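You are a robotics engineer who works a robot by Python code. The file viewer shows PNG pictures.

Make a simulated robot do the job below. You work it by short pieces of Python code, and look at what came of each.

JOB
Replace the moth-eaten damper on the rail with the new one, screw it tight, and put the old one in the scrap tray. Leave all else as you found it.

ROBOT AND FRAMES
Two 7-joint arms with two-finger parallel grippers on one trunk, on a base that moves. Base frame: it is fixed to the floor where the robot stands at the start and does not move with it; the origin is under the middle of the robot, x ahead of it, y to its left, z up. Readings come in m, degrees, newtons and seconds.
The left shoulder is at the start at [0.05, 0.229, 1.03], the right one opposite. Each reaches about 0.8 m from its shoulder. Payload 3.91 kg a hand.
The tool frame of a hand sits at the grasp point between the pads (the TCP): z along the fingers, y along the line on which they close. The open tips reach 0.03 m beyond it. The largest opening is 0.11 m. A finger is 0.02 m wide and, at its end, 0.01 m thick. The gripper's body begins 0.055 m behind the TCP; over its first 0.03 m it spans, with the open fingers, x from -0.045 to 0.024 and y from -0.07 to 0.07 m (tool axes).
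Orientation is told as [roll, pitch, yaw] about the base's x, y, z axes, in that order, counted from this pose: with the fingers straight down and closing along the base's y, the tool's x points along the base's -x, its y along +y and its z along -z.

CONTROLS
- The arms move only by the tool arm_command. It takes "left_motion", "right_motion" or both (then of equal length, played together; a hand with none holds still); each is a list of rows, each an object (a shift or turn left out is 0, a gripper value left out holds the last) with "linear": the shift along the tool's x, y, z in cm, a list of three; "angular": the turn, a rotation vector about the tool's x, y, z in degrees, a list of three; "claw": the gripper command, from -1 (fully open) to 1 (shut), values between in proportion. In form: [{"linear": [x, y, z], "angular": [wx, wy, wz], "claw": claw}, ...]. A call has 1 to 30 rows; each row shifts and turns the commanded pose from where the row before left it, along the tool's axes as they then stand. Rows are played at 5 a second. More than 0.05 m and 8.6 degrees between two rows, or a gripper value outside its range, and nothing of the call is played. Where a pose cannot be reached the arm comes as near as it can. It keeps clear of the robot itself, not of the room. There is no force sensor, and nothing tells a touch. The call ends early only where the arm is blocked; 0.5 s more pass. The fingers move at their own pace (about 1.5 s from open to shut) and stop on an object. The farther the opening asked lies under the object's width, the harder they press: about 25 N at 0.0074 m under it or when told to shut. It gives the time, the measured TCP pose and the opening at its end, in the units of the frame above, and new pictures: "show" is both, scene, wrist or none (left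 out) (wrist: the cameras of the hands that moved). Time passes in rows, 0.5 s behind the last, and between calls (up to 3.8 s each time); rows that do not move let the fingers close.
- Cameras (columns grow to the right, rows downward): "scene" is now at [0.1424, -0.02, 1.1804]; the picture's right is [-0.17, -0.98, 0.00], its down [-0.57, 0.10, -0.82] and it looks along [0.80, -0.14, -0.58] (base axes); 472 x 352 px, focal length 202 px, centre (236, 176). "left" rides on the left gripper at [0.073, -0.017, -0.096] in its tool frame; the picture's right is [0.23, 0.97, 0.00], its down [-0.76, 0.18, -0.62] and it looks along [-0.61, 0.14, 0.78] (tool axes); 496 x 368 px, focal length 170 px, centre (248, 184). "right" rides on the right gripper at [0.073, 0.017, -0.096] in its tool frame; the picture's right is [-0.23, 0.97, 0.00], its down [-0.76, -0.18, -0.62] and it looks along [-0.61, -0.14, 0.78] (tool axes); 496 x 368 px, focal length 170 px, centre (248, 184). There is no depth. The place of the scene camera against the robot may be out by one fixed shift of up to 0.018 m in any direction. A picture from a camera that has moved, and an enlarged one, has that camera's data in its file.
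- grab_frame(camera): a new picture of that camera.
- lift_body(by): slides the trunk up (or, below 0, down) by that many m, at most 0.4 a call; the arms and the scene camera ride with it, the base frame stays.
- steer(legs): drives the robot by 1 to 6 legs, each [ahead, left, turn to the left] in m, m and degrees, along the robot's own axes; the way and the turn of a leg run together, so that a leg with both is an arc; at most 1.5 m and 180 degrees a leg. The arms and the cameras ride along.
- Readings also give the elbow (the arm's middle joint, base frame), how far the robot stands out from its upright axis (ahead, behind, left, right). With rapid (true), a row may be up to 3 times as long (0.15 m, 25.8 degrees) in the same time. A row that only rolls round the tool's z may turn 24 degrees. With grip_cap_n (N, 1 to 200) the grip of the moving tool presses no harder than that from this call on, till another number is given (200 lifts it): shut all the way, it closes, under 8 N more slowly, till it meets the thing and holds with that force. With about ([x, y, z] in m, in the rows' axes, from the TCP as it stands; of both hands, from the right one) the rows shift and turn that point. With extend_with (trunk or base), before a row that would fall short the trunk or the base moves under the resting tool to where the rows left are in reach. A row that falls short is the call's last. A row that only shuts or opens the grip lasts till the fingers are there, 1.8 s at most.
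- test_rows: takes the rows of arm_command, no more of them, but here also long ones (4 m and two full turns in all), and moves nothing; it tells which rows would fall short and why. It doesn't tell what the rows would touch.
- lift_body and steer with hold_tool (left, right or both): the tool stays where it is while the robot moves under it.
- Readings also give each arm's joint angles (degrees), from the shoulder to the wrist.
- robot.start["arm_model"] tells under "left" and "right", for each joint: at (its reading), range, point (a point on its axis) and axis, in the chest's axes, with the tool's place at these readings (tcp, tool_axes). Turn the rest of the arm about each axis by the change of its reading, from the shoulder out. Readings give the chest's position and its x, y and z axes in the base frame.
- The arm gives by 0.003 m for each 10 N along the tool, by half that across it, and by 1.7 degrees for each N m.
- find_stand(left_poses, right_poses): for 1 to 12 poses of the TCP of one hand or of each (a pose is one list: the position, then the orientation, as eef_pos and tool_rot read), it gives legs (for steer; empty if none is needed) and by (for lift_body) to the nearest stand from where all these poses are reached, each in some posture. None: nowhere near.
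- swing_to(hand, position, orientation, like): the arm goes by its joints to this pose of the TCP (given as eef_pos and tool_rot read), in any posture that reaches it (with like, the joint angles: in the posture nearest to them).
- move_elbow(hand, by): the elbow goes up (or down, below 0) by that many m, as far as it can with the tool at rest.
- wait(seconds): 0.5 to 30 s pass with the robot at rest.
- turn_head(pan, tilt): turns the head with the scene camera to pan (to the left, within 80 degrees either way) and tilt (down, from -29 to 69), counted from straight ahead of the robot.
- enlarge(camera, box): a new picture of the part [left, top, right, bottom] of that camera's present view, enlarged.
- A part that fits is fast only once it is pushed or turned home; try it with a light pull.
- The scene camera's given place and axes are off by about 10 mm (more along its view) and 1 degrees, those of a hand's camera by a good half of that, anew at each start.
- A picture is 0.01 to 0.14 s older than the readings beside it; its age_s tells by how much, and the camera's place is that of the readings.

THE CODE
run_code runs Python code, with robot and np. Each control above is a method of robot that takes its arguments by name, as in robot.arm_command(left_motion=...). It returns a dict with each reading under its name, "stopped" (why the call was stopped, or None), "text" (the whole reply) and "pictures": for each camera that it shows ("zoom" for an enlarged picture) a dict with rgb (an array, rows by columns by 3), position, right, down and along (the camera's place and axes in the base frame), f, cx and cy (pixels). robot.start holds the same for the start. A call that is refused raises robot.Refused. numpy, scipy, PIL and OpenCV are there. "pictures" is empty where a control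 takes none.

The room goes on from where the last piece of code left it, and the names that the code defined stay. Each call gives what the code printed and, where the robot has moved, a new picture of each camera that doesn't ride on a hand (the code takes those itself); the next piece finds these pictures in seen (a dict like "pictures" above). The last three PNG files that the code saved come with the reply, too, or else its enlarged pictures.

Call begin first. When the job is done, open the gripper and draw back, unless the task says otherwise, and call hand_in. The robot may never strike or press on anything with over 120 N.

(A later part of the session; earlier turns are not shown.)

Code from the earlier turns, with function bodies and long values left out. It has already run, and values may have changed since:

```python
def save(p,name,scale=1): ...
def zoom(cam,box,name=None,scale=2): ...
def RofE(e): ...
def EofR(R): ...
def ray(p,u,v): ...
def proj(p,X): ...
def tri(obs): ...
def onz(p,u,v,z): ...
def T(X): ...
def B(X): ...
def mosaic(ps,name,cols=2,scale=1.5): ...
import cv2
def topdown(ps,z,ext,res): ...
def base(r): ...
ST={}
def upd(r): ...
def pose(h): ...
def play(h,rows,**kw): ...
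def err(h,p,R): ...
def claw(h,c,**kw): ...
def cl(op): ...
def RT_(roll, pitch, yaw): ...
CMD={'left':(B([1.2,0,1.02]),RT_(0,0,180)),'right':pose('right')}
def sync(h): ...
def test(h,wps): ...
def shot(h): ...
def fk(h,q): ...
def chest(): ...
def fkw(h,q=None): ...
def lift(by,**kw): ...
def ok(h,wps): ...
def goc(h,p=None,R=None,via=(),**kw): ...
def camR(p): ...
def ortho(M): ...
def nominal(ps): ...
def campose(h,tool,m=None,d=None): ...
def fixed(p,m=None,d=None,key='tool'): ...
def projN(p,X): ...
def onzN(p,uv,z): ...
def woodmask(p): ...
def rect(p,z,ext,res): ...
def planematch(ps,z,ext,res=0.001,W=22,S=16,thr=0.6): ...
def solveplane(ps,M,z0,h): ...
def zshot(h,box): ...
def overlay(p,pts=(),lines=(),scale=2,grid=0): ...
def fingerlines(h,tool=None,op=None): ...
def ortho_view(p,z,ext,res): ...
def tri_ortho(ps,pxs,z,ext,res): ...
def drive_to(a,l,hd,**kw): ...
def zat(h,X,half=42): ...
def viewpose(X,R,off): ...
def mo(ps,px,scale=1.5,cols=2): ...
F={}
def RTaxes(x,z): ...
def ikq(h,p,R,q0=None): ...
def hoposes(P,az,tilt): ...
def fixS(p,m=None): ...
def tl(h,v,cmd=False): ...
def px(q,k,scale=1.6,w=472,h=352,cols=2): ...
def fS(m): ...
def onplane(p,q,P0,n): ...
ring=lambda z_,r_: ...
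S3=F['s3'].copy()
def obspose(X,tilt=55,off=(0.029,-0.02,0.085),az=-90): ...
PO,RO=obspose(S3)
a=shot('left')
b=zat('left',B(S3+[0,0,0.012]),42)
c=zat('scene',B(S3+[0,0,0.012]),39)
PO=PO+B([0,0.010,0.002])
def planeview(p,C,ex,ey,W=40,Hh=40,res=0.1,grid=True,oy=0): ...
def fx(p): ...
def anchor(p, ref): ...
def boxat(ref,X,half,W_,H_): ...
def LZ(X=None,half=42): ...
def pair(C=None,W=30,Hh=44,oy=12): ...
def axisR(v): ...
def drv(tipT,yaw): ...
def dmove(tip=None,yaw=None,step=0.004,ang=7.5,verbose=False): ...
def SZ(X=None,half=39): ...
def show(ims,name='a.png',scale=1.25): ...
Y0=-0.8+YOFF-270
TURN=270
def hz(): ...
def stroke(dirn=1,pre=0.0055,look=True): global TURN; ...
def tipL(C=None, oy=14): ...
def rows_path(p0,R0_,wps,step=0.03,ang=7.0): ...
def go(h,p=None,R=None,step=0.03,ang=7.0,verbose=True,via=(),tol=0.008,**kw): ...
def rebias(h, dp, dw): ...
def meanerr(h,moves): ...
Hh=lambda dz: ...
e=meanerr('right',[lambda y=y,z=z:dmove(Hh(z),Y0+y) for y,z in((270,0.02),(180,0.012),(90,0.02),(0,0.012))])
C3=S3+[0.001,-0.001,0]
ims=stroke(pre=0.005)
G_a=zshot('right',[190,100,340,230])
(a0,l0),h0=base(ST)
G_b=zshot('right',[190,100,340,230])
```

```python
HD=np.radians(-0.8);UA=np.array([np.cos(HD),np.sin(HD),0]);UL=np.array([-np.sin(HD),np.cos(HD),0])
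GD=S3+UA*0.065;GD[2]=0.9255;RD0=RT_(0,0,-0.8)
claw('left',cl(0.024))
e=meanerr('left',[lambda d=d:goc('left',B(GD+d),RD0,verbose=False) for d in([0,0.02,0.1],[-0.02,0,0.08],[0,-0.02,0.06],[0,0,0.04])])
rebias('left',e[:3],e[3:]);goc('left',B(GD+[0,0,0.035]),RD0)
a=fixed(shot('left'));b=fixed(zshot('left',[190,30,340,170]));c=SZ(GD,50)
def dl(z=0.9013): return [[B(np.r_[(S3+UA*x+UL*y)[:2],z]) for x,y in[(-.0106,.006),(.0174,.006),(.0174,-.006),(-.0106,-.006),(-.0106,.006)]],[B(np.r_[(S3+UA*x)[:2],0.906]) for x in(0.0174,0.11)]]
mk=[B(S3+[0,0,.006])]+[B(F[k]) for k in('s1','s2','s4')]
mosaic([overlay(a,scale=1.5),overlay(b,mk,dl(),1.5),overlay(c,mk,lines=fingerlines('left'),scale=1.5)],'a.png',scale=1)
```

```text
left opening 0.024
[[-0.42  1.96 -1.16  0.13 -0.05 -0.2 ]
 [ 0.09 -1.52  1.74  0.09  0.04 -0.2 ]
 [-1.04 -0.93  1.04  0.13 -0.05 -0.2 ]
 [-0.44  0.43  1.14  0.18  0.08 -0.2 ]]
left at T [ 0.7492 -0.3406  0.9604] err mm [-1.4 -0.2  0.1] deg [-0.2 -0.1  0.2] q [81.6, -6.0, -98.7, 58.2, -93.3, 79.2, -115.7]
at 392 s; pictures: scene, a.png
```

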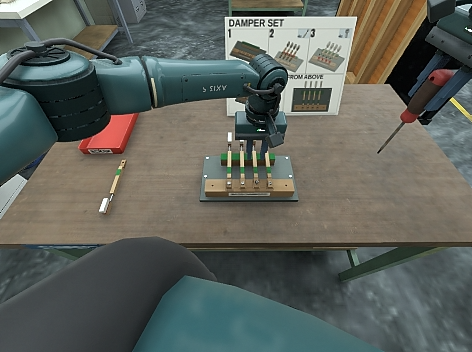

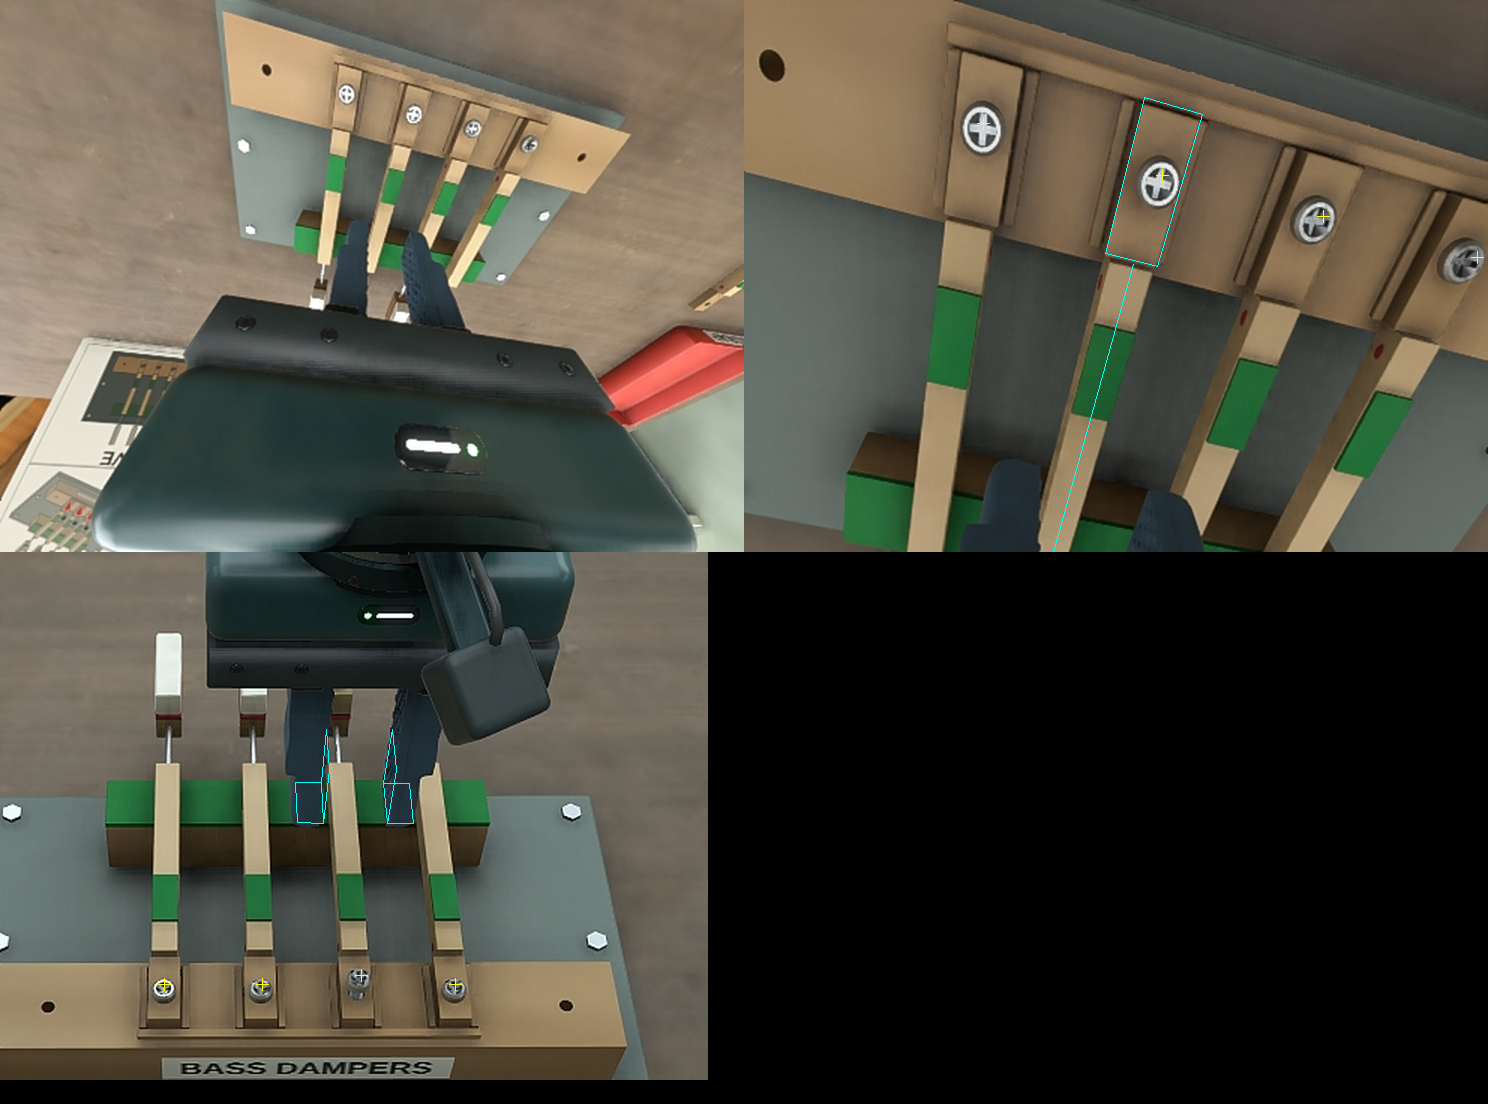

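```python
goc('left',B(GD+[0,0,0.075]),RD0)
FO=[]
for op in (0.10,0.024):
    claw('left',cl(op));o=ST['left_opening']/2
    for s_ in(-1,1): FO.append((zat('left',tl('left',(0,s_*o,0.03)),42),s_*o))
mosaic([overlay(fixed(p),lines=fingerlines('left',op=abs(o)*2),scale=1.5) for p,o in FO],'a.png',scale=1)
```

```text
left at T [ 0.7481 -0.3403  1.0007] err mm [-0.3 -0.5 -0.2] deg [-0.2  0.1  0.1] q [85.4, -4.9, -96.5, 61.1, -91.2, 82.6, -114.5]
left opening 0.1005
left opening 0.0241
at 395 s; pictures: scene, a.png
```

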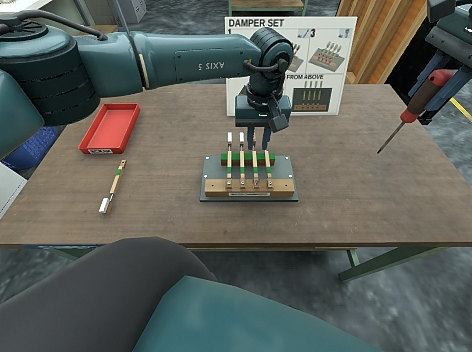

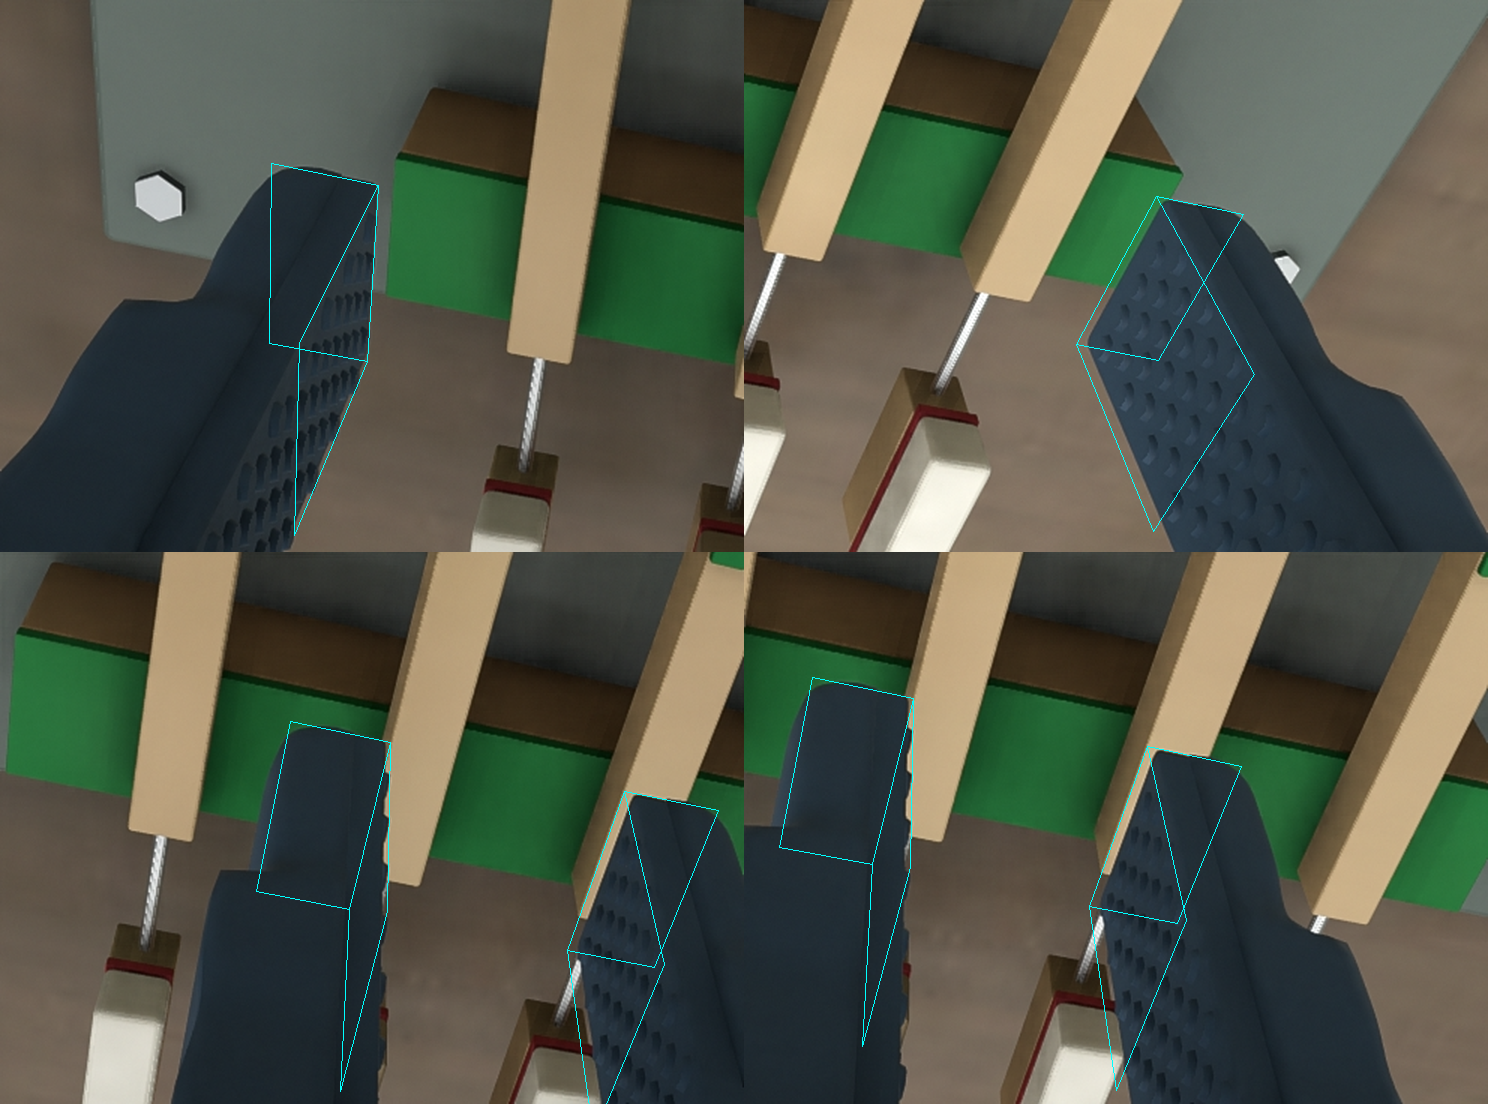

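```python
def findpt(p,X,kind,W=16):
    im=planeview(p,X,[0,-1,0],[1,0,0],W,W,grid=False).astype(float);g=im.mean(-1)
    if kind=='hole':
        m=(g<(g.min()+np.median(g))/2).astype(np.uint8)
    else:
        sat=(im.max(-1)-im.min(-1))/(im.max(-1)+1);m=((sat<0.17)&(g>0.8*np.percentile(g[sat<0.17],95))).astype(np.uint8)
        m=cv2.morphologyEx(m,cv2.MORPH_CLOSE,np.ones((7,7),np.uint8))
    cs,_=cv2.findContours(m,cv2.RETR_EXTERNAL,cv2.CHAIN_APPROX_NONE);c=max(cs,key=lambda c:cv2.contourArea(cv2.convexHull(c)))
    c=cv2.convexHull(c);mm=cv2.moments(c);x,y=mm['m10']/mm['m00']+.5,mm['m01']/mm['m00']+.5
    Xp=np.array(X)+np.array([W/2-y*.1,W/2-x*.1,0])/1000
    return Xp,2*np.sqrt(mm['m00']/np.pi)*0.1
OBS={k:[] for k in('s1','s2','s4','hL','hR')}
for P,yw in [([0.748,-0.341,0.99],-0.8),([0.72,-0.27,0.98],-0.8),([0.69,-0.36,0.98],20),([0.72,-0.34,0.98],50)]:
    goc('left',B(P),RT_(0,0,yw),verbose=False)
    for k in OBS:
        p=fixed(zat('left',B(F[k]),42))
        try:
            Xp,dia=findpt(p,F[k],'hole' if k[0]=='h' else 'ring');print(k,np.round((Xp-F[k])*1000,1),round(dia,1),end=' | ')
            OBS[k].append((p,*proj(p,B(Xp))))
        except Exception as ex: print(k,'fail',end=' | ')
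    print()
for k in OBS:
    X,e=tri(OBS[k]);print(k,T(X),np.round((T(X)-F[k])*1000,1),e)
mosaic([o[0] for o in OBS['hL'][:2]+OBS['hR'][:2]],'a.png',scale=1)
```

```text
s1 [ 1.3 -2.2  0. ] 7.7 | s2 [ 1.  -1.3  0. ] 7.1 | s4 [ 0.8 -1.   0. ] 7.1 | hL [ 1.3 -2.4  0. ] 4.8 | hR [0.5 0.  0. ] 4.9 | 
s1 [ 0.4 -0.4  0. ] 7.1 | s2 [0.2 0.1 0. ] 7.1 | s4 [0.  0.5 0. ] 7.1 | hL [ 0.3 -0.9  0. ] 4.8 | hR [-0.3  1.7  0. ] 4.9 | 
s1 [ 0.  -2.1  0. ] 7.7 | s2 [-0.3 -1.5  0. ] 7.4 | s4 [-0.5 -1.3  0. ] 7.3 | hL [ 0.  -2.1  0. ] 4.8 | hR [-0.9 -0.2  0. ] 4.9 | 
s1 [ 0.6 -1.3  0. ] 7.8 | s2 [ 0.3 -0.8  0. ] 7.7 | s4 [ 0.1 -0.   0. ] 7.1 | hL [ 0.5 -1.3  0. ] 4.7 | hR [-0.2  1.   0. ] 4.9 | 
s1 [ 0.6846 -0.2683  0.9037] [ 0.9 -0.4 -1.9] [0.0009, 0.0003, 0.0002, 0.0007]
s2 [ 0.684  -0.3041  0.9037] [ 0.6 -0.2 -1.9] [0.0007, 0.0002, 0.0003, 0.0006]
s4 [ 0.6826 -0.3758  0.9039] [ 0.3 -0.5 -1.7] [0.0008, 0.0002, 0.0005, 0.0009]
hL [ 0.6853 -0.2247  0.892 ] [ 0.7 -0.6 -1.4] [0.0009, 0.0002, 0.0003, 0.0006]
hR [ 0.6818 -0.4197  0.8912] [ 0.   0.1 -2. ] [0.0008, 0.0002, 0.0006, 0.0009]
at 400 s; pictures: scene, a.png
```

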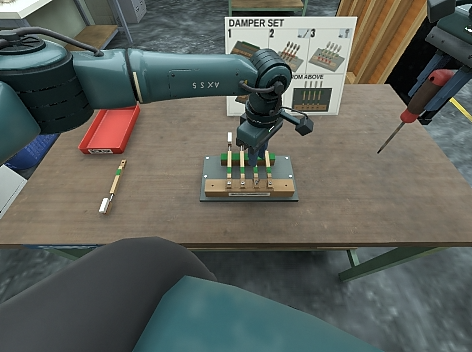

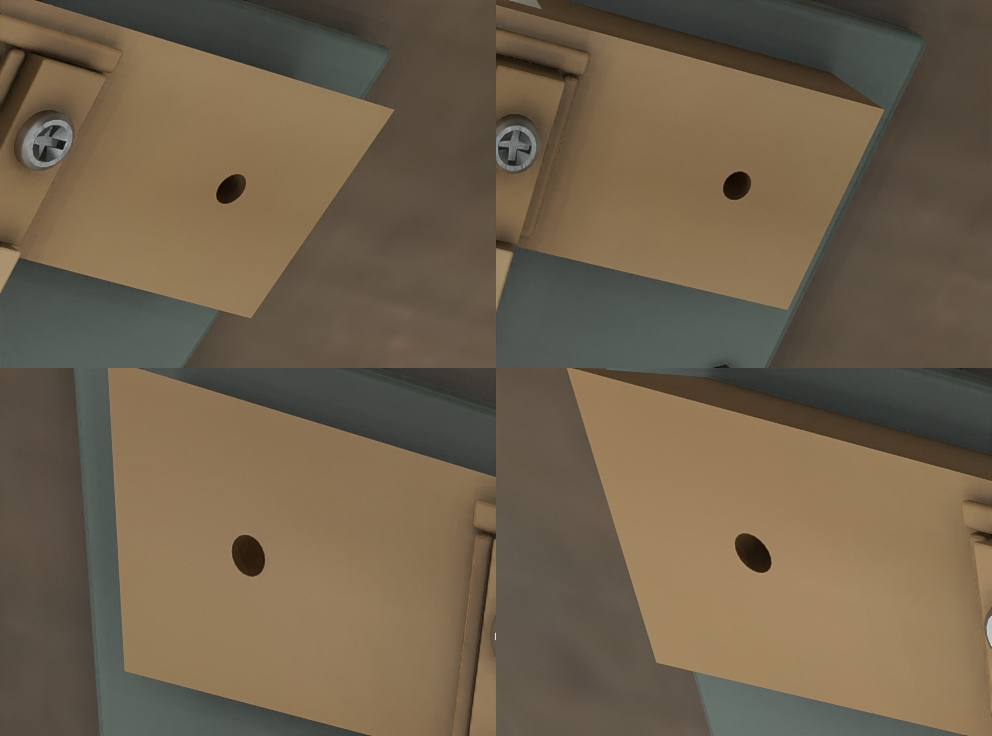

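```python
SL3=np.array([0.6833,-0.3402,0.9038]);ZR=0.8915
GD=SL3+UA*0.065;GD[2]=0.924
def toolview(p,zt_,x0,x1,yw=20,res=0.1,ticks=True):
    # picture: up = tool -x (away from camera side), right = tool -y ; mm
    q=fixed(p);tp,tR=p['tool']
    xs=x0+(np.arange(int((x1-x0)/res))+.5)*res;ys=yw-(np.arange(int(2*yw/res))+.5)*res
    X=np.stack([np.repeat(xs[:,None],len(ys),1),np.repeat(ys[None],len(xs),0),np.full((len(xs),len(ys)),zt_)],-1)/1000
    uv,_=projN(q,X@tR.T+tp)
    im=cv2.remap(np.asarray(p['rgb']).astype(np.uint8),(uv[...,0]-.5).astype(np.float32),(uv[...,1]-.5).astype(np.float32),cv2.INTER_CUBIC)
    if ticks:
        for k in range(int(np.ceil(x0)),int(x1)):
            y=int((k-x0)/res);L=10 if k%5==0 else 4;im[y,:L]=(255,255,0);im[y,-L:]=(255,255,0)
            if k%10==0: cv2.putText(im,str(k),(12,y+4),0,0.4,(255,255,0))
        for k in range(-int(yw)+1,int(yw)):
            x=int((yw-k)/res);L=10 if k%5==0 else 4;im[:L,x]=(255,255,0);im[-L:,x]=(255,255,0)
        im[::3,int(yw/res)]=(255,0,0)
    return im
goc('left',B(GD+[0,0,0.04]),RD0)
goc('left',B(GD),RD0,step=0.01)
w=zshot('left',[200,15,330,185])
c=SZ(GD-[0.03,0,0.02],39)
mosaic([toolview(w,18.0+1.8,-15,85,25,0.125),toolview(w,24.5,-15,85,25,0.125),overlay(c,lines=fingerlines('left'),scale=1.5)],'a.png',cols=3,scale=1)
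```

```text
left at T [ 0.7475 -0.3408  0.9644] err mm [ 0.8 -0.3 -0.4] deg [-0.2  0.1  0.3] q [81.8, -5.8, -98.2, 58.6, -93.4, 79.5, -115.5]
left at T [ 0.7483 -0.3402  0.9238] err mm [ 0.  -0.9  0.2] deg [-0.2  0.   0.1] q [77.9, -7.2, -100.3, 54.8, -95.2, 76.1, -117.1]
at 403 s; pictures: scene
```

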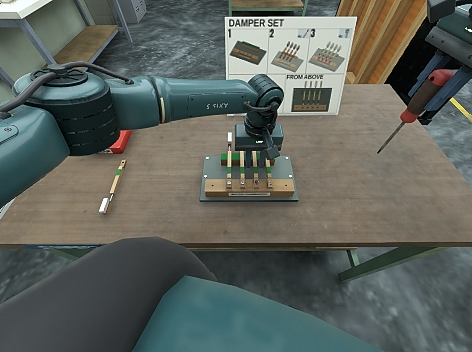

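View /workdir/runs/start0/a.png

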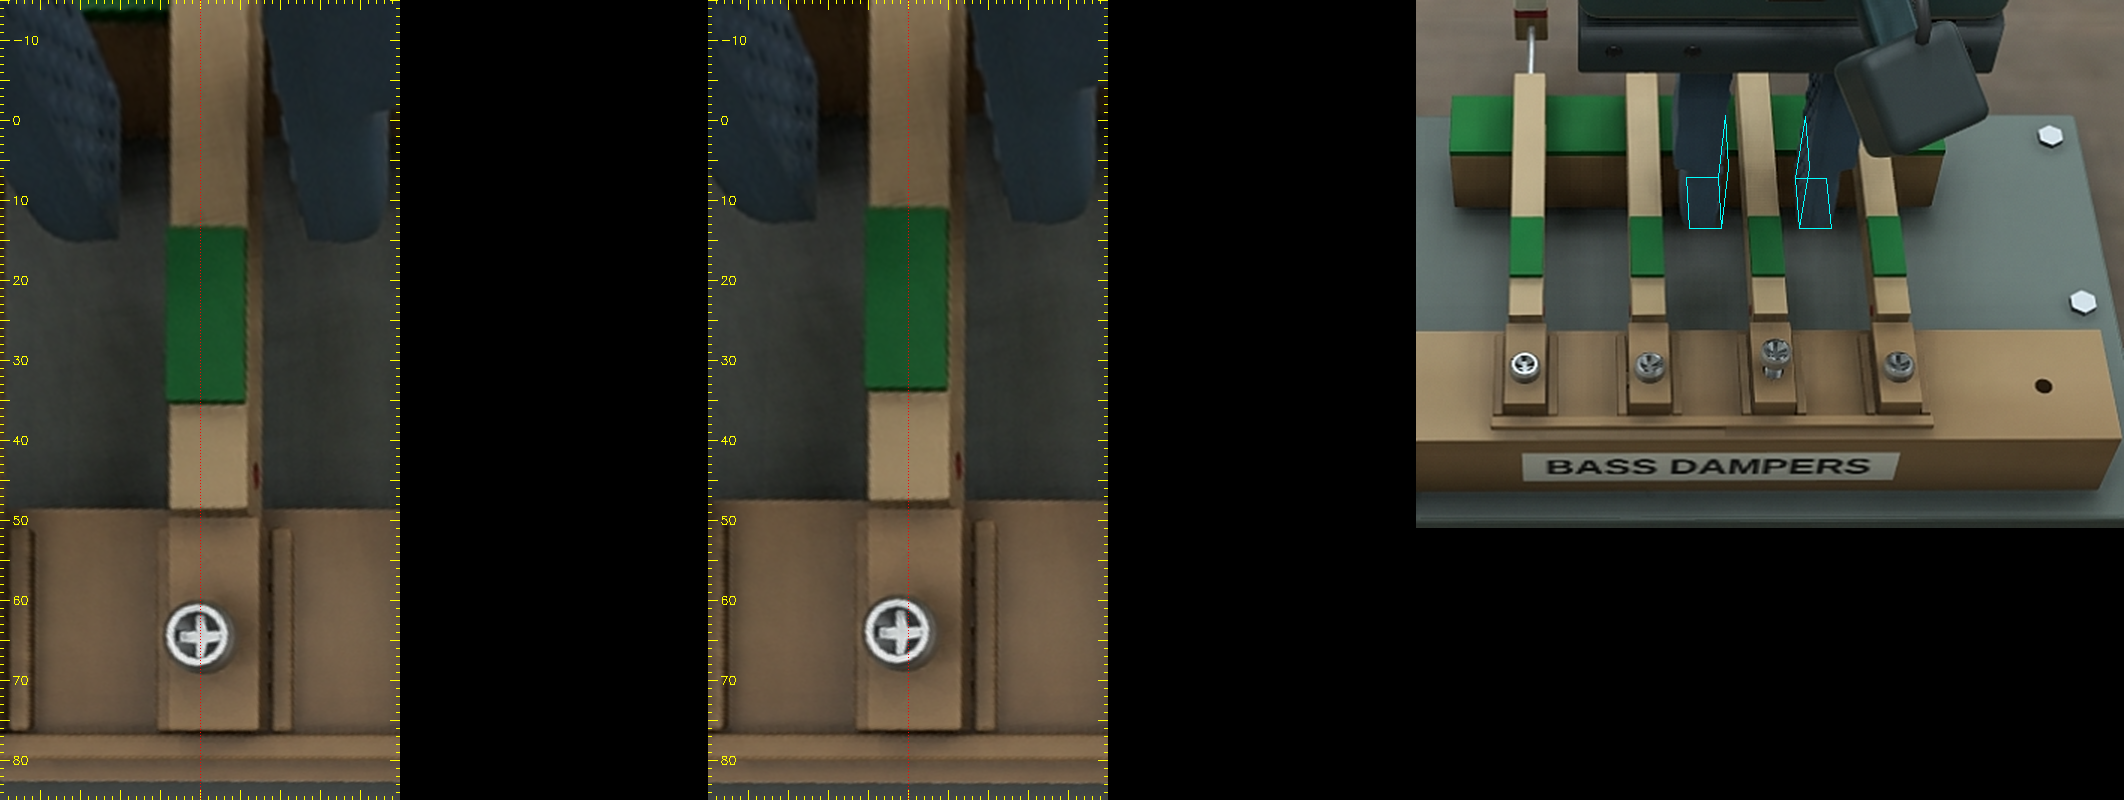

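```python
GD=GD-UL*0.0009
goc('left',B(GD),RD0)
claw('left',1,grip_cap_n=14)
W0=zshot('left',[200,15,330,185]);ims=[(toolview(W0,24.5,20,85,16,0.125),planeview(SZ(SL3),SL3,[0,-1,0],[0,0,1],32,65,0.125,oy=15))]
for dz in (0.003,0.007):
    goc('left',B(GD+[0,0,dz]),RD0,step=0.001)
    w=zshot('left',[200,15,330,185]);ims.append((toolview(w,24.5,20,85,16,0.125),planeview(SZ(SL3),SL3,[0,-1,0],[0,0,1],32,65,0.125,oy=15)))
mosaic([i[0] for i in ims]+[i[1] for i in ims],'a.png',cols=6,scale=1);print(ST['left_opening'])
```

```text
left at T [ 0.7496 -0.3418  0.9251] err mm [-1.3 -0.2 -1.1] deg [-0.1  0.   0.1] q [77.8, -7.4, -100.3, 54.5, -95.2, 76.1, -117.2]
left opening 0.0092
left at T [ 0.7488 -0.342   0.9269] err mm [-0.5 -0.1  0.1] deg [-0.2  0.   0.1] q [78.1, -7.4, -100.1, 54.6, -95.0, 76.3, -117.1]
left at T [ 0.7492 -0.3417  0.9325] err mm [-0.9 -0.3 -1.5] deg [-0.1  0.   0.2] q [78.5, -7.2, -99.9, 55.1, -94.9, 76.7, -116.9]
0.0092
at 407 s; pictures: scene, a.png
```

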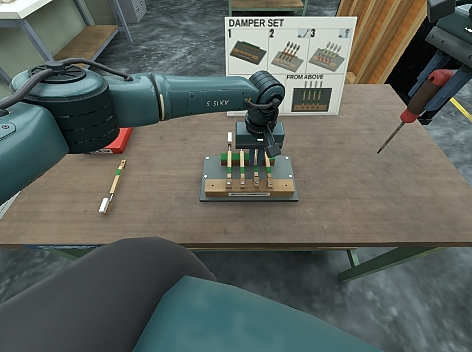

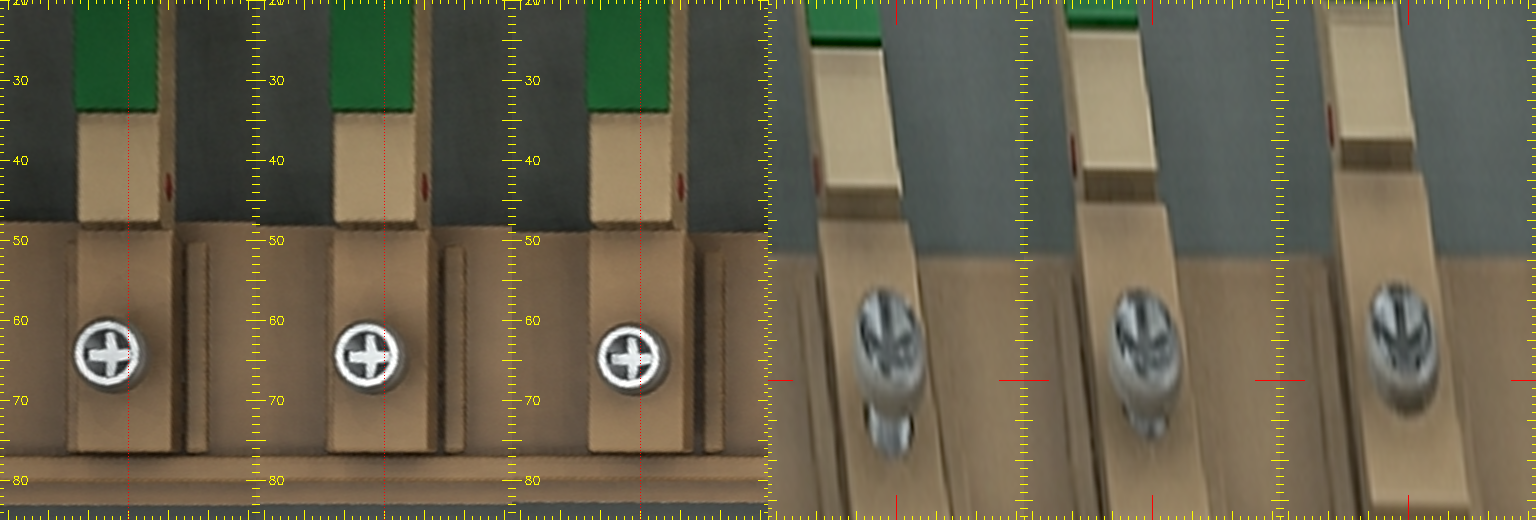

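```python
def look2(C=None):
    C=SL3 if C is None else C
    w=zshot('left',[200,15,330,185]);return (toolview(w,24.5,20,85,16,0.125),planeview(SZ(C),C,[0,-1,0],[0,0,1],32,65,0.125,oy=15))
ims=[]
for dz in (0.010,0.016):
    goc('left',B(GD+[0,0,dz]),RD0,step=0.0015);ims.append(look2())
mosaic([i[0] for i in ims]+[i[1] for i in ims],'a.png',cols=4,scale=1.2);print(ST['left_opening'])
```

```text
left at T [ 0.7499 -0.3418  0.934 ] err mm [-1.6 -0.2  0. ] deg [-0.1  0.   0.1] q [78.8, -7.1, -99.8, 55.4, -94.8, 76.9, -116.8]
left at T [ 0.75   -0.3419  0.9393] err mm [-1.7 -0.1  0.7] deg [-0.1  0.   0.1] q [79.3, -7.0, -99.5, 55.8, -94.5, 77.4, -116.6]
0.0092
at 409 s; pictures: scene, a.png
```

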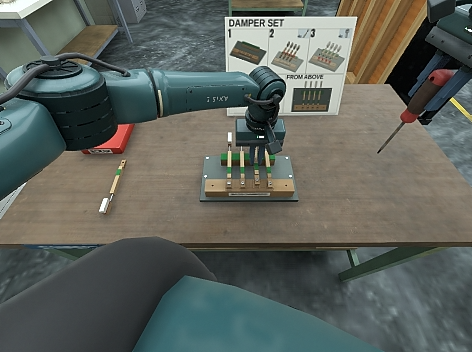

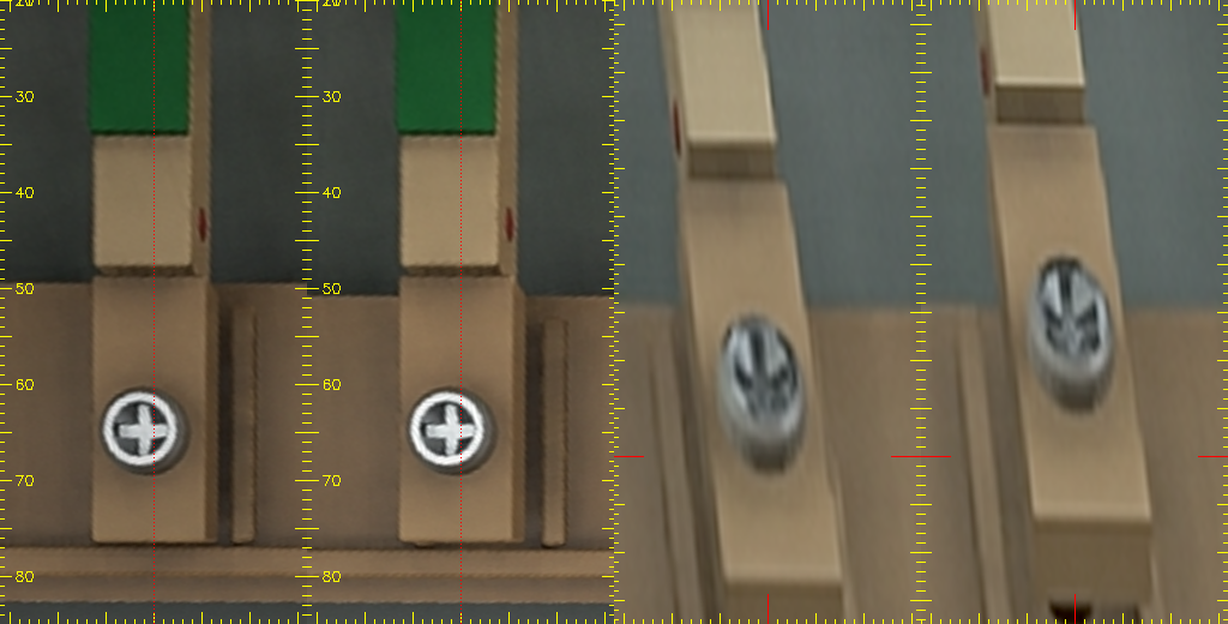

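```python
goc('left',B(GD+[0,0,0.07]),RD0,step=0.01)
PK=np.array([0.72,-0.08,0.850+0.0325])
goc('left',B([PK[0],PK[1],GD[2]+0.07]),RD0,step=0.02)
seat=SZ(SL3,39)
goc('left',B(PK+[0,0,0.012]),RD0,step=0.012)
HP=PK-UA*0.065;HP[2]=0.8623
ims=[look2(HP)]
for dz in (0.005,0.002):
    goc('left',B(PK+[0,0,dz]),RD0,step=0.001);ims.append(look2(HP))
mosaic([i[0] for i in ims]+[i[1] for i in ims],'a.png',cols=6,scale=1);save(seat,'b.png',2)
```

```text
left at T [ 0.7478 -0.341   0.9942] err mm [ 0.5 -1.  -0.2] deg [-0.2  0.1  0.1] q [84.7, -5.3, -96.6, 60.4, -91.8, 82.2, -114.7]
left at T [ 0.7199 -0.0795  0.9938] err mm [ 0.1 -0.5  0.2] deg [-0.1  0.   0.2] q [86.5, 41.9, -98.5, 99.8, -94.7, 79.8, -122.3]
left at T [ 0.7208 -0.079   0.895 ] err mm [-0.8 -1.  -0.5] deg [-0.3 -0.1  0. ] q [77.6, 37.9, -103.9, 92.0, -101.4, 69.2, -123.3]
left at T [ 0.7214 -0.0782  0.8881] err mm [-1.4 -1.8 -0.6] deg [-0.1  0.   0.2] q [76.9, 37.6, -104.1, 91.2, -101.9, 68.4, -123.6]
left at T [ 0.7222 -0.0796  0.8857] err mm [-2.2 -0.4 -1.2] deg [-0.3 -0.   0.1] q [76.6, 37.4, -104.2, 90.8, -102.0, 68.2, -123.7]
at 419 s; pictures: scene, a.png, b.png
```

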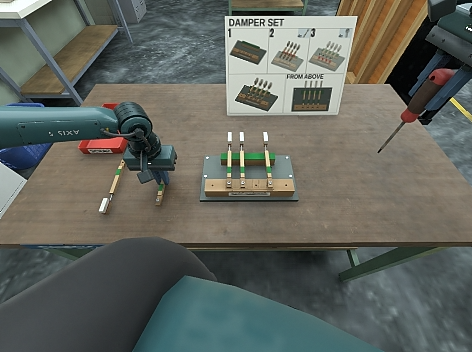

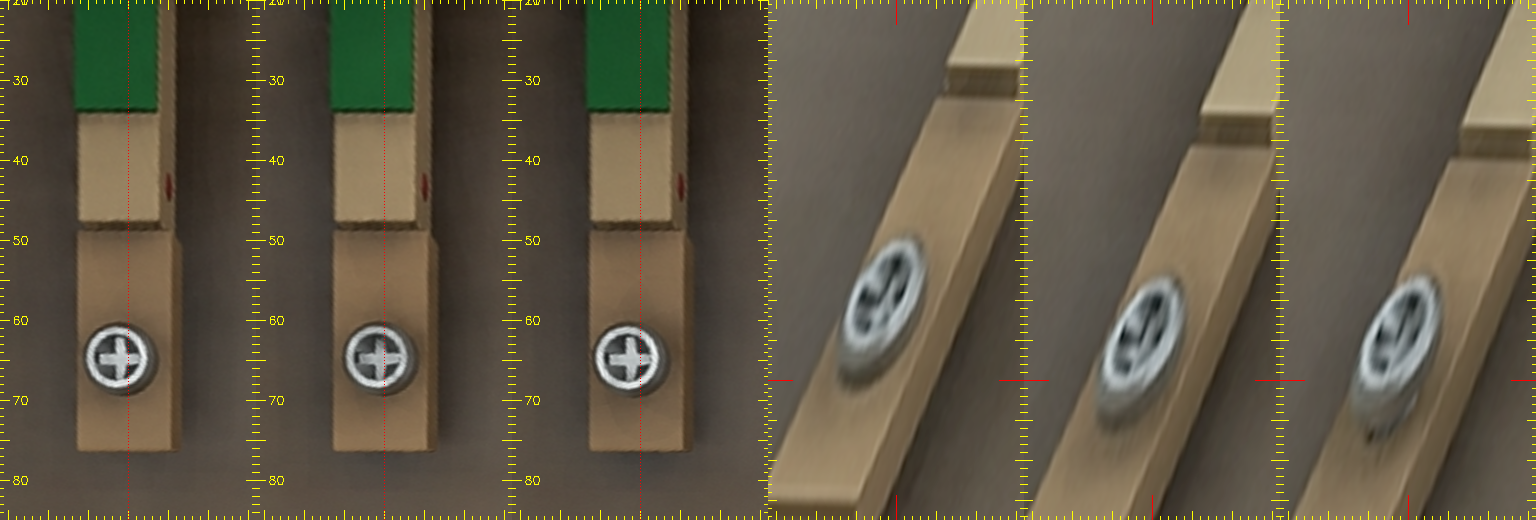

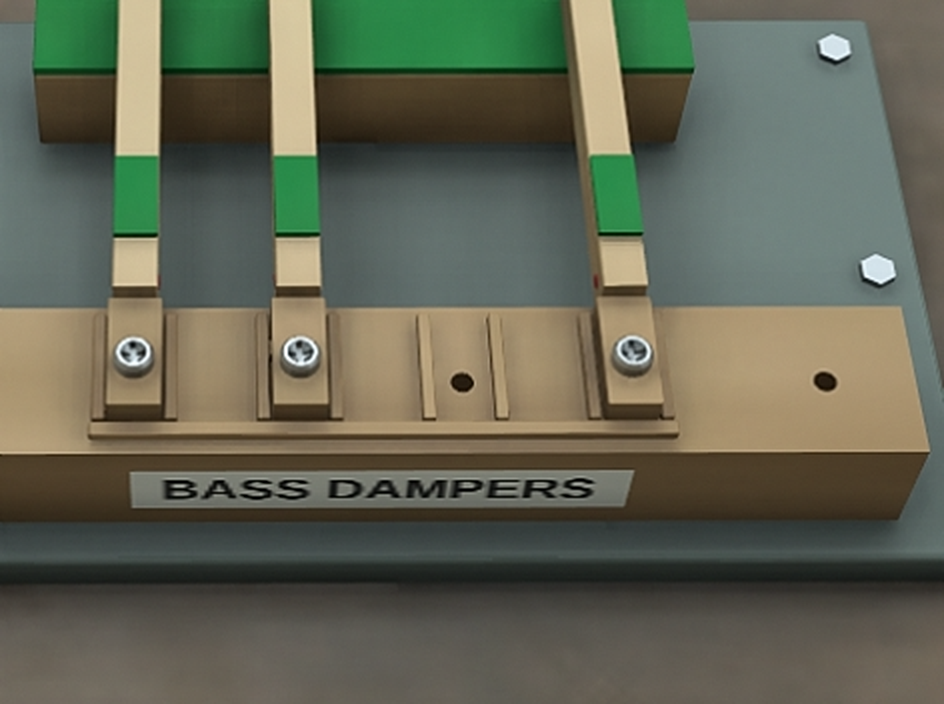

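```python
ims=[]
for dz in (0.0,-0.0015,-0.003):
    goc('left',B(PK+[0,0,dz]),RD0,step=0.0007);ims.append(look2(HP))
mosaic([i[0] for i in ims]+[i[1] for i in ims],'a.png',cols=6,scale=1)
```

```text
left at T [ 0.722  -0.0805  0.8847] err mm [-2.   0.5 -2.2] deg [-0.2  0.   0.1] q [76.5, 37.3, -104.2, 90.7, -102.1, 68.1, -123.7]
left at T [ 0.7216 -0.0795  0.8824] err mm [-1.6 -0.5 -1.4] deg [-0.2  0.1  0.2] q [76.3, 37.3, -104.3, 90.7, -102.3, 67.9, -123.6]
left at T [ 0.7216 -0.0795  0.8824] err mm [-1.6 -0.5 -2.9] deg [-0.2  0.1  0.2] q [76.3, 37.3, -104.3, 90.6, -102.2, 67.9, -123.6]
at 421 s; pictures: scene, a.png
```

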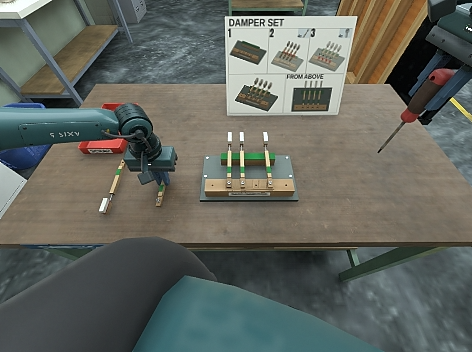

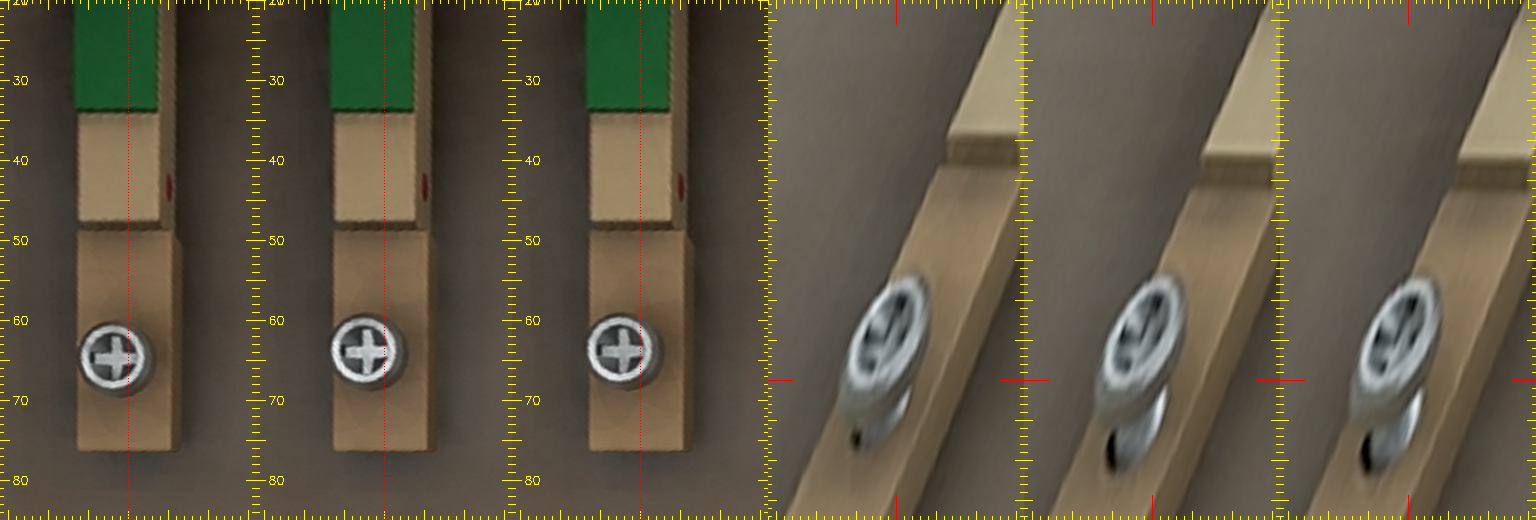

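```python
goc('left',B(PK+[0,0,-0.002]),RD0,step=0.0007)
claw('left',cl(0.026))
i1=look2(HP)
goc('left',B(PK+[0,0,0.04]),RD0,step=0.008)
goc('left',B(PK+[0,0,0.08]),RD0)
i2=SZ(PK,60)
ND=np.array([0.792,0.0555,0.858]) # hole, rough
goc('left',B([0.727,0.054,0.96]),RT_(0,0,181),via=[(B([0.72,0,0.97]),RT_(0,0,90))],ang=8)
v1=shot('left')
goc('left',B([0.727,0.054,0.915]),RT_(0,0,181),step=0.015)
w=zshot('left',[190,15,340,215])
mosaic([i1[0],i1[1],i2],'b.png',cols=3,scale=1)
mosaic([toolview(w,(0.915-0.8615)*1000,-50,85,25,0.15),toolview(w,(0.915-0.857)*1000,-50,85,25,0.15)],'a.png',cols=2,scale=1)
```

```text
left at T [ 0.7216 -0.0795  0.8824] err mm [-1.6 -0.5 -1.9] deg [-0.3  0.1  0.2] q [76.3, 37.3, -104.3, 90.7, -102.3, 67.9, -123.6]
left opening 0.0263
left at T [ 0.7213 -0.0785  0.924 ] err mm [-1.3 -1.5 -1.5] deg [-0.2  0.1  0.2] q [80.2, 39.4, -102.4, 94.8, -99.7, 72.3, -123.1]
left at T [ 0.7208 -0.0782  0.9651] err mm [-0.8 -1.8 -2.6] deg [-0.3  0.1  0.1] q [84.1, 40.9, -100.3, 97.8, -96.8, 76.7, -122.7]
left at T [0.7295 0.0542 0.9624] err mm [-2.5 -0.2 -2.4] deg [0.  0.  0.1] q [80.1, 56.9, -95.3, 94.0, -96.5, 76.9, 39.2]
left at T [0.7296 0.0544 0.9154] err mm [-2.6 -0.4 -0.4] deg [-0.  -0.1  0.1] q [75.1, 54.7, -96.6, 90.2, -99.1, 71.5, 38.5]
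at 431 s; pictures: scene, b.png, a.png
```

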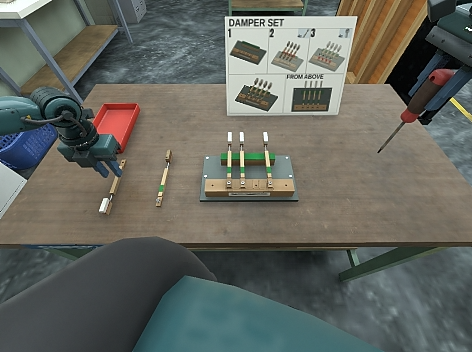

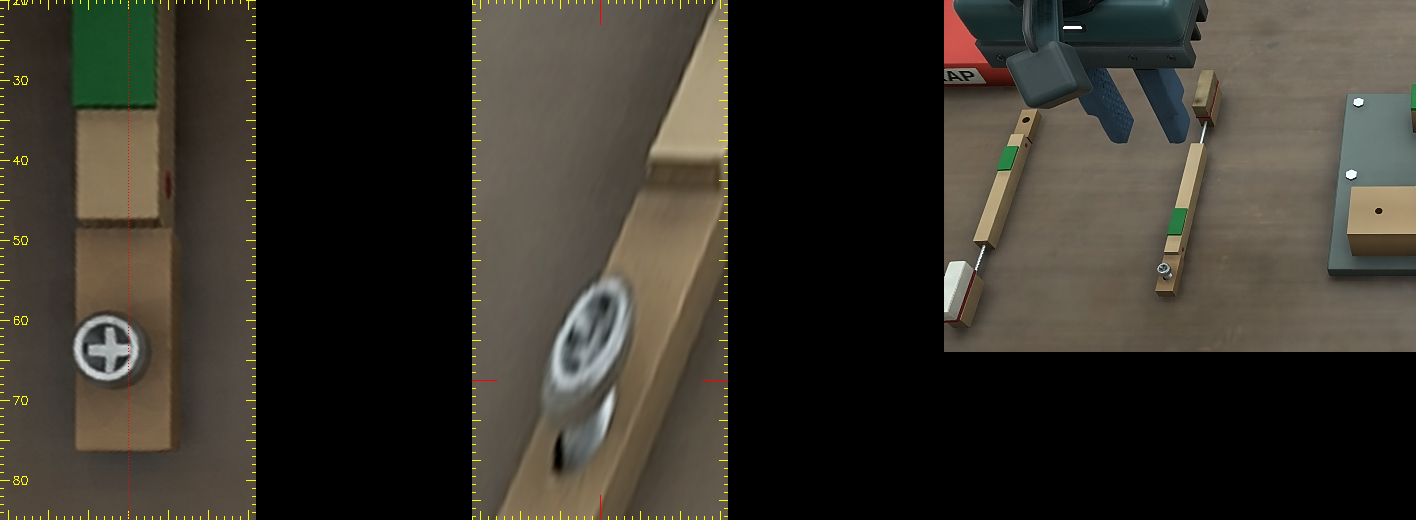

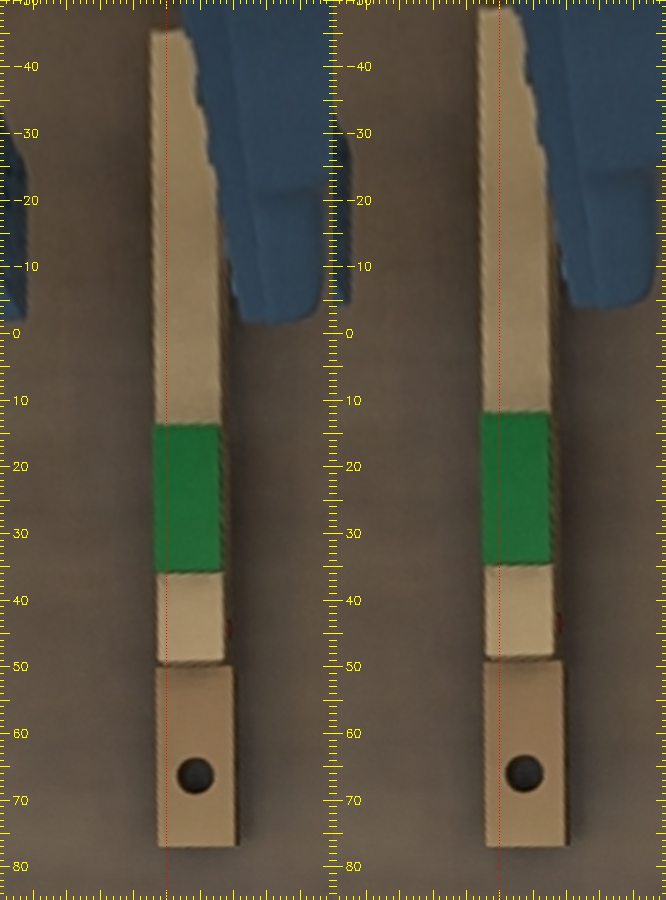

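```python
p,R=CMD['left']
GN=T(p+R@np.array([0.001,-0.0032,0]));GN[2]=PK[2]-0.0012;RN=RT_(0,0,181.7)
goc('left',B(GN+[0,0,0.02]),RN)
goc('left',B(GN),RN,step=0.006)
w=zshot('left',[190,15,340,215])
mosaic([toolview(w,19.8,-30,85,20,0.125),toolview(w,24.5,-30,85,20,0.125),toolview(W0,24.5,-30,85,20,0.125)],'a.png',cols=3,scale=1)
```

```text
left at T [0.73   0.0583 0.9024] err mm [-2.  -1.1 -1.1] deg [ 0.1 -0.   0.4] q [73.8, 54.3, -96.9, 88.7, -99.5, 70.0, 38.2]
left at T [0.7296 0.0582 0.8831] err mm [-1.6 -0.9 -1.8] deg [ 0.  -0.1  0.5] q [71.7, 53.0, -97.3, 86.4, -100.3, 67.7, 37.6]
at 433 s; pictures: scene, a.png
```

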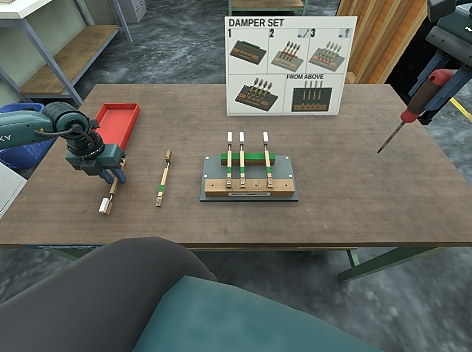

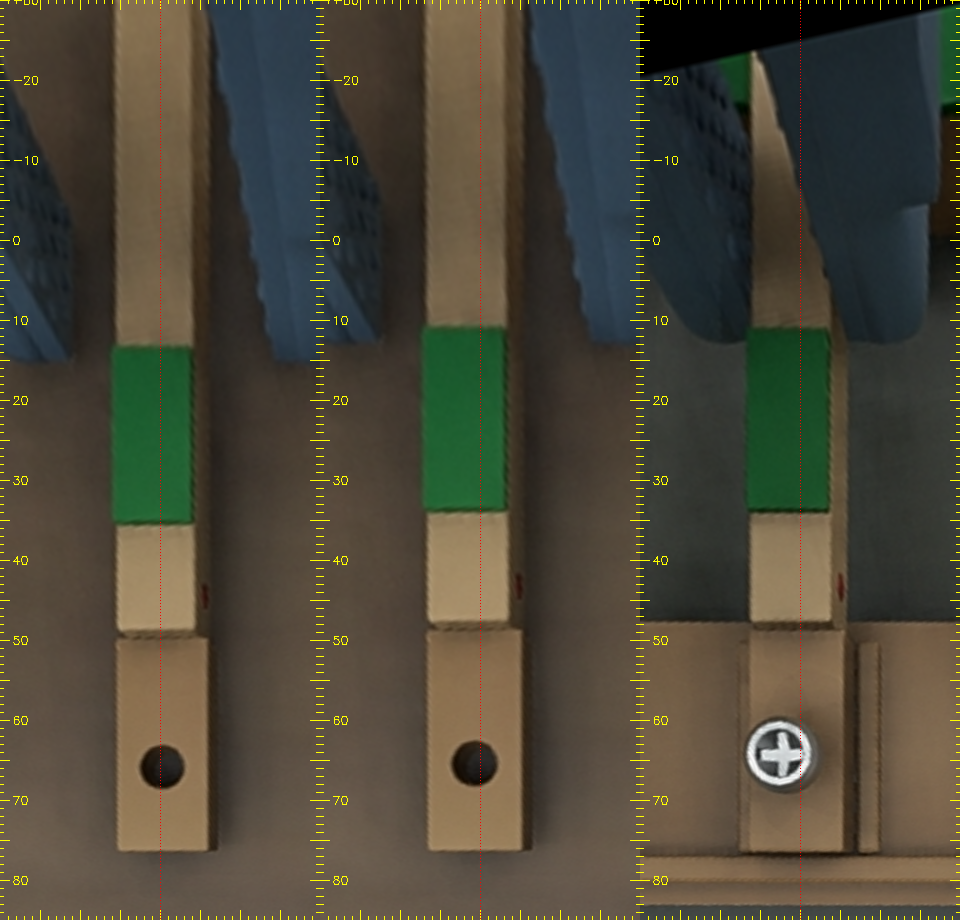

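```python
claw('left',1,grip_cap_n=14)
goc('left',B(GN+[0,0,0.02]),RN,step=0.005)
W1=zshot('left',[200,15,330,185])
goc('left',B(GN+[0,0,0.11]),RN,step=0.02)
goc('left',B([0.73,-0.1,0.995]),RD0,via=[(B([0.73,-0.02,0.995]),RT_(0,0,90))],ang=6)
e=meanerr('left',[lambda d=d:goc('left',B(GD+d),RD0,verbose=False,step=0.02) for d in([0,0.1,0.07],[0,0,0.07],[0,0,0.05],[0,0,0.025])])
W2=zshot('left',[200,15,330,185])
goc('left',B(GD+[0,0,0.008]),RD0,step=0.005)
W3=zshot('left',[200,15,330,185]);print(ST['left_opening'])
mosaic([toolview(W0,32.5,20,88,22,0.125),toolview(W2,32.5+25,20,88,22,0.125),toolview(W3,32.5+8,20,88,22,0.125),toolview(W3,32.5,20,88,22,0.125)],'a.png',cols=4,scale=1.1)
save(SZ(SL3,39),'b.png',2)
```

```text
left opening 0.0092
left at T [0.7305 0.0577 0.9025] err mm [-2.5 -0.4 -1.2] deg [ 0.  -0.1  0.4] q [73.5, 54.2, -96.4, 88.5, -99.6, 70.2, 38.0]
left at T [0.7298 0.0607 0.9941] err mm [-1.8 -3.5 -2.8] deg [ 0.  -0.1  0.4] q [83.8, 58.4, -94.3, 95.5, -94.2, 80.9, 39.0]
left at T [ 0.7328 -0.1006  0.9971] err mm [-2.8  0.6 -2.1] deg [-0.4  0.1 -0. ] q [87.1, 37.4, -98.7, 96.0, -93.8, 79.9, -121.5]
[[-0.49 -0.28 -0.63 -0.33  0.02 -0.1 ]
 [ 1.12 -0.58  0.36 -0.33  0.02 -0.1 ]
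 [-1.2  -1.8  -0.24 -0.28  0.15 -0.1 ]
 [ 0.24 -1.58 -0.34 -0.28  0.15 -0.  ]]
left at T [ 0.7489 -0.3411  0.932 ] err mm [-0.6 -0.9  0. ] deg [-0.4  0.1 -0.1] q [78.3, -7.0, -99.4, 55.6, -95.6, 77.1, -116.4]
0.0091
at 450 s; pictures: scene, a.png, b.png
```

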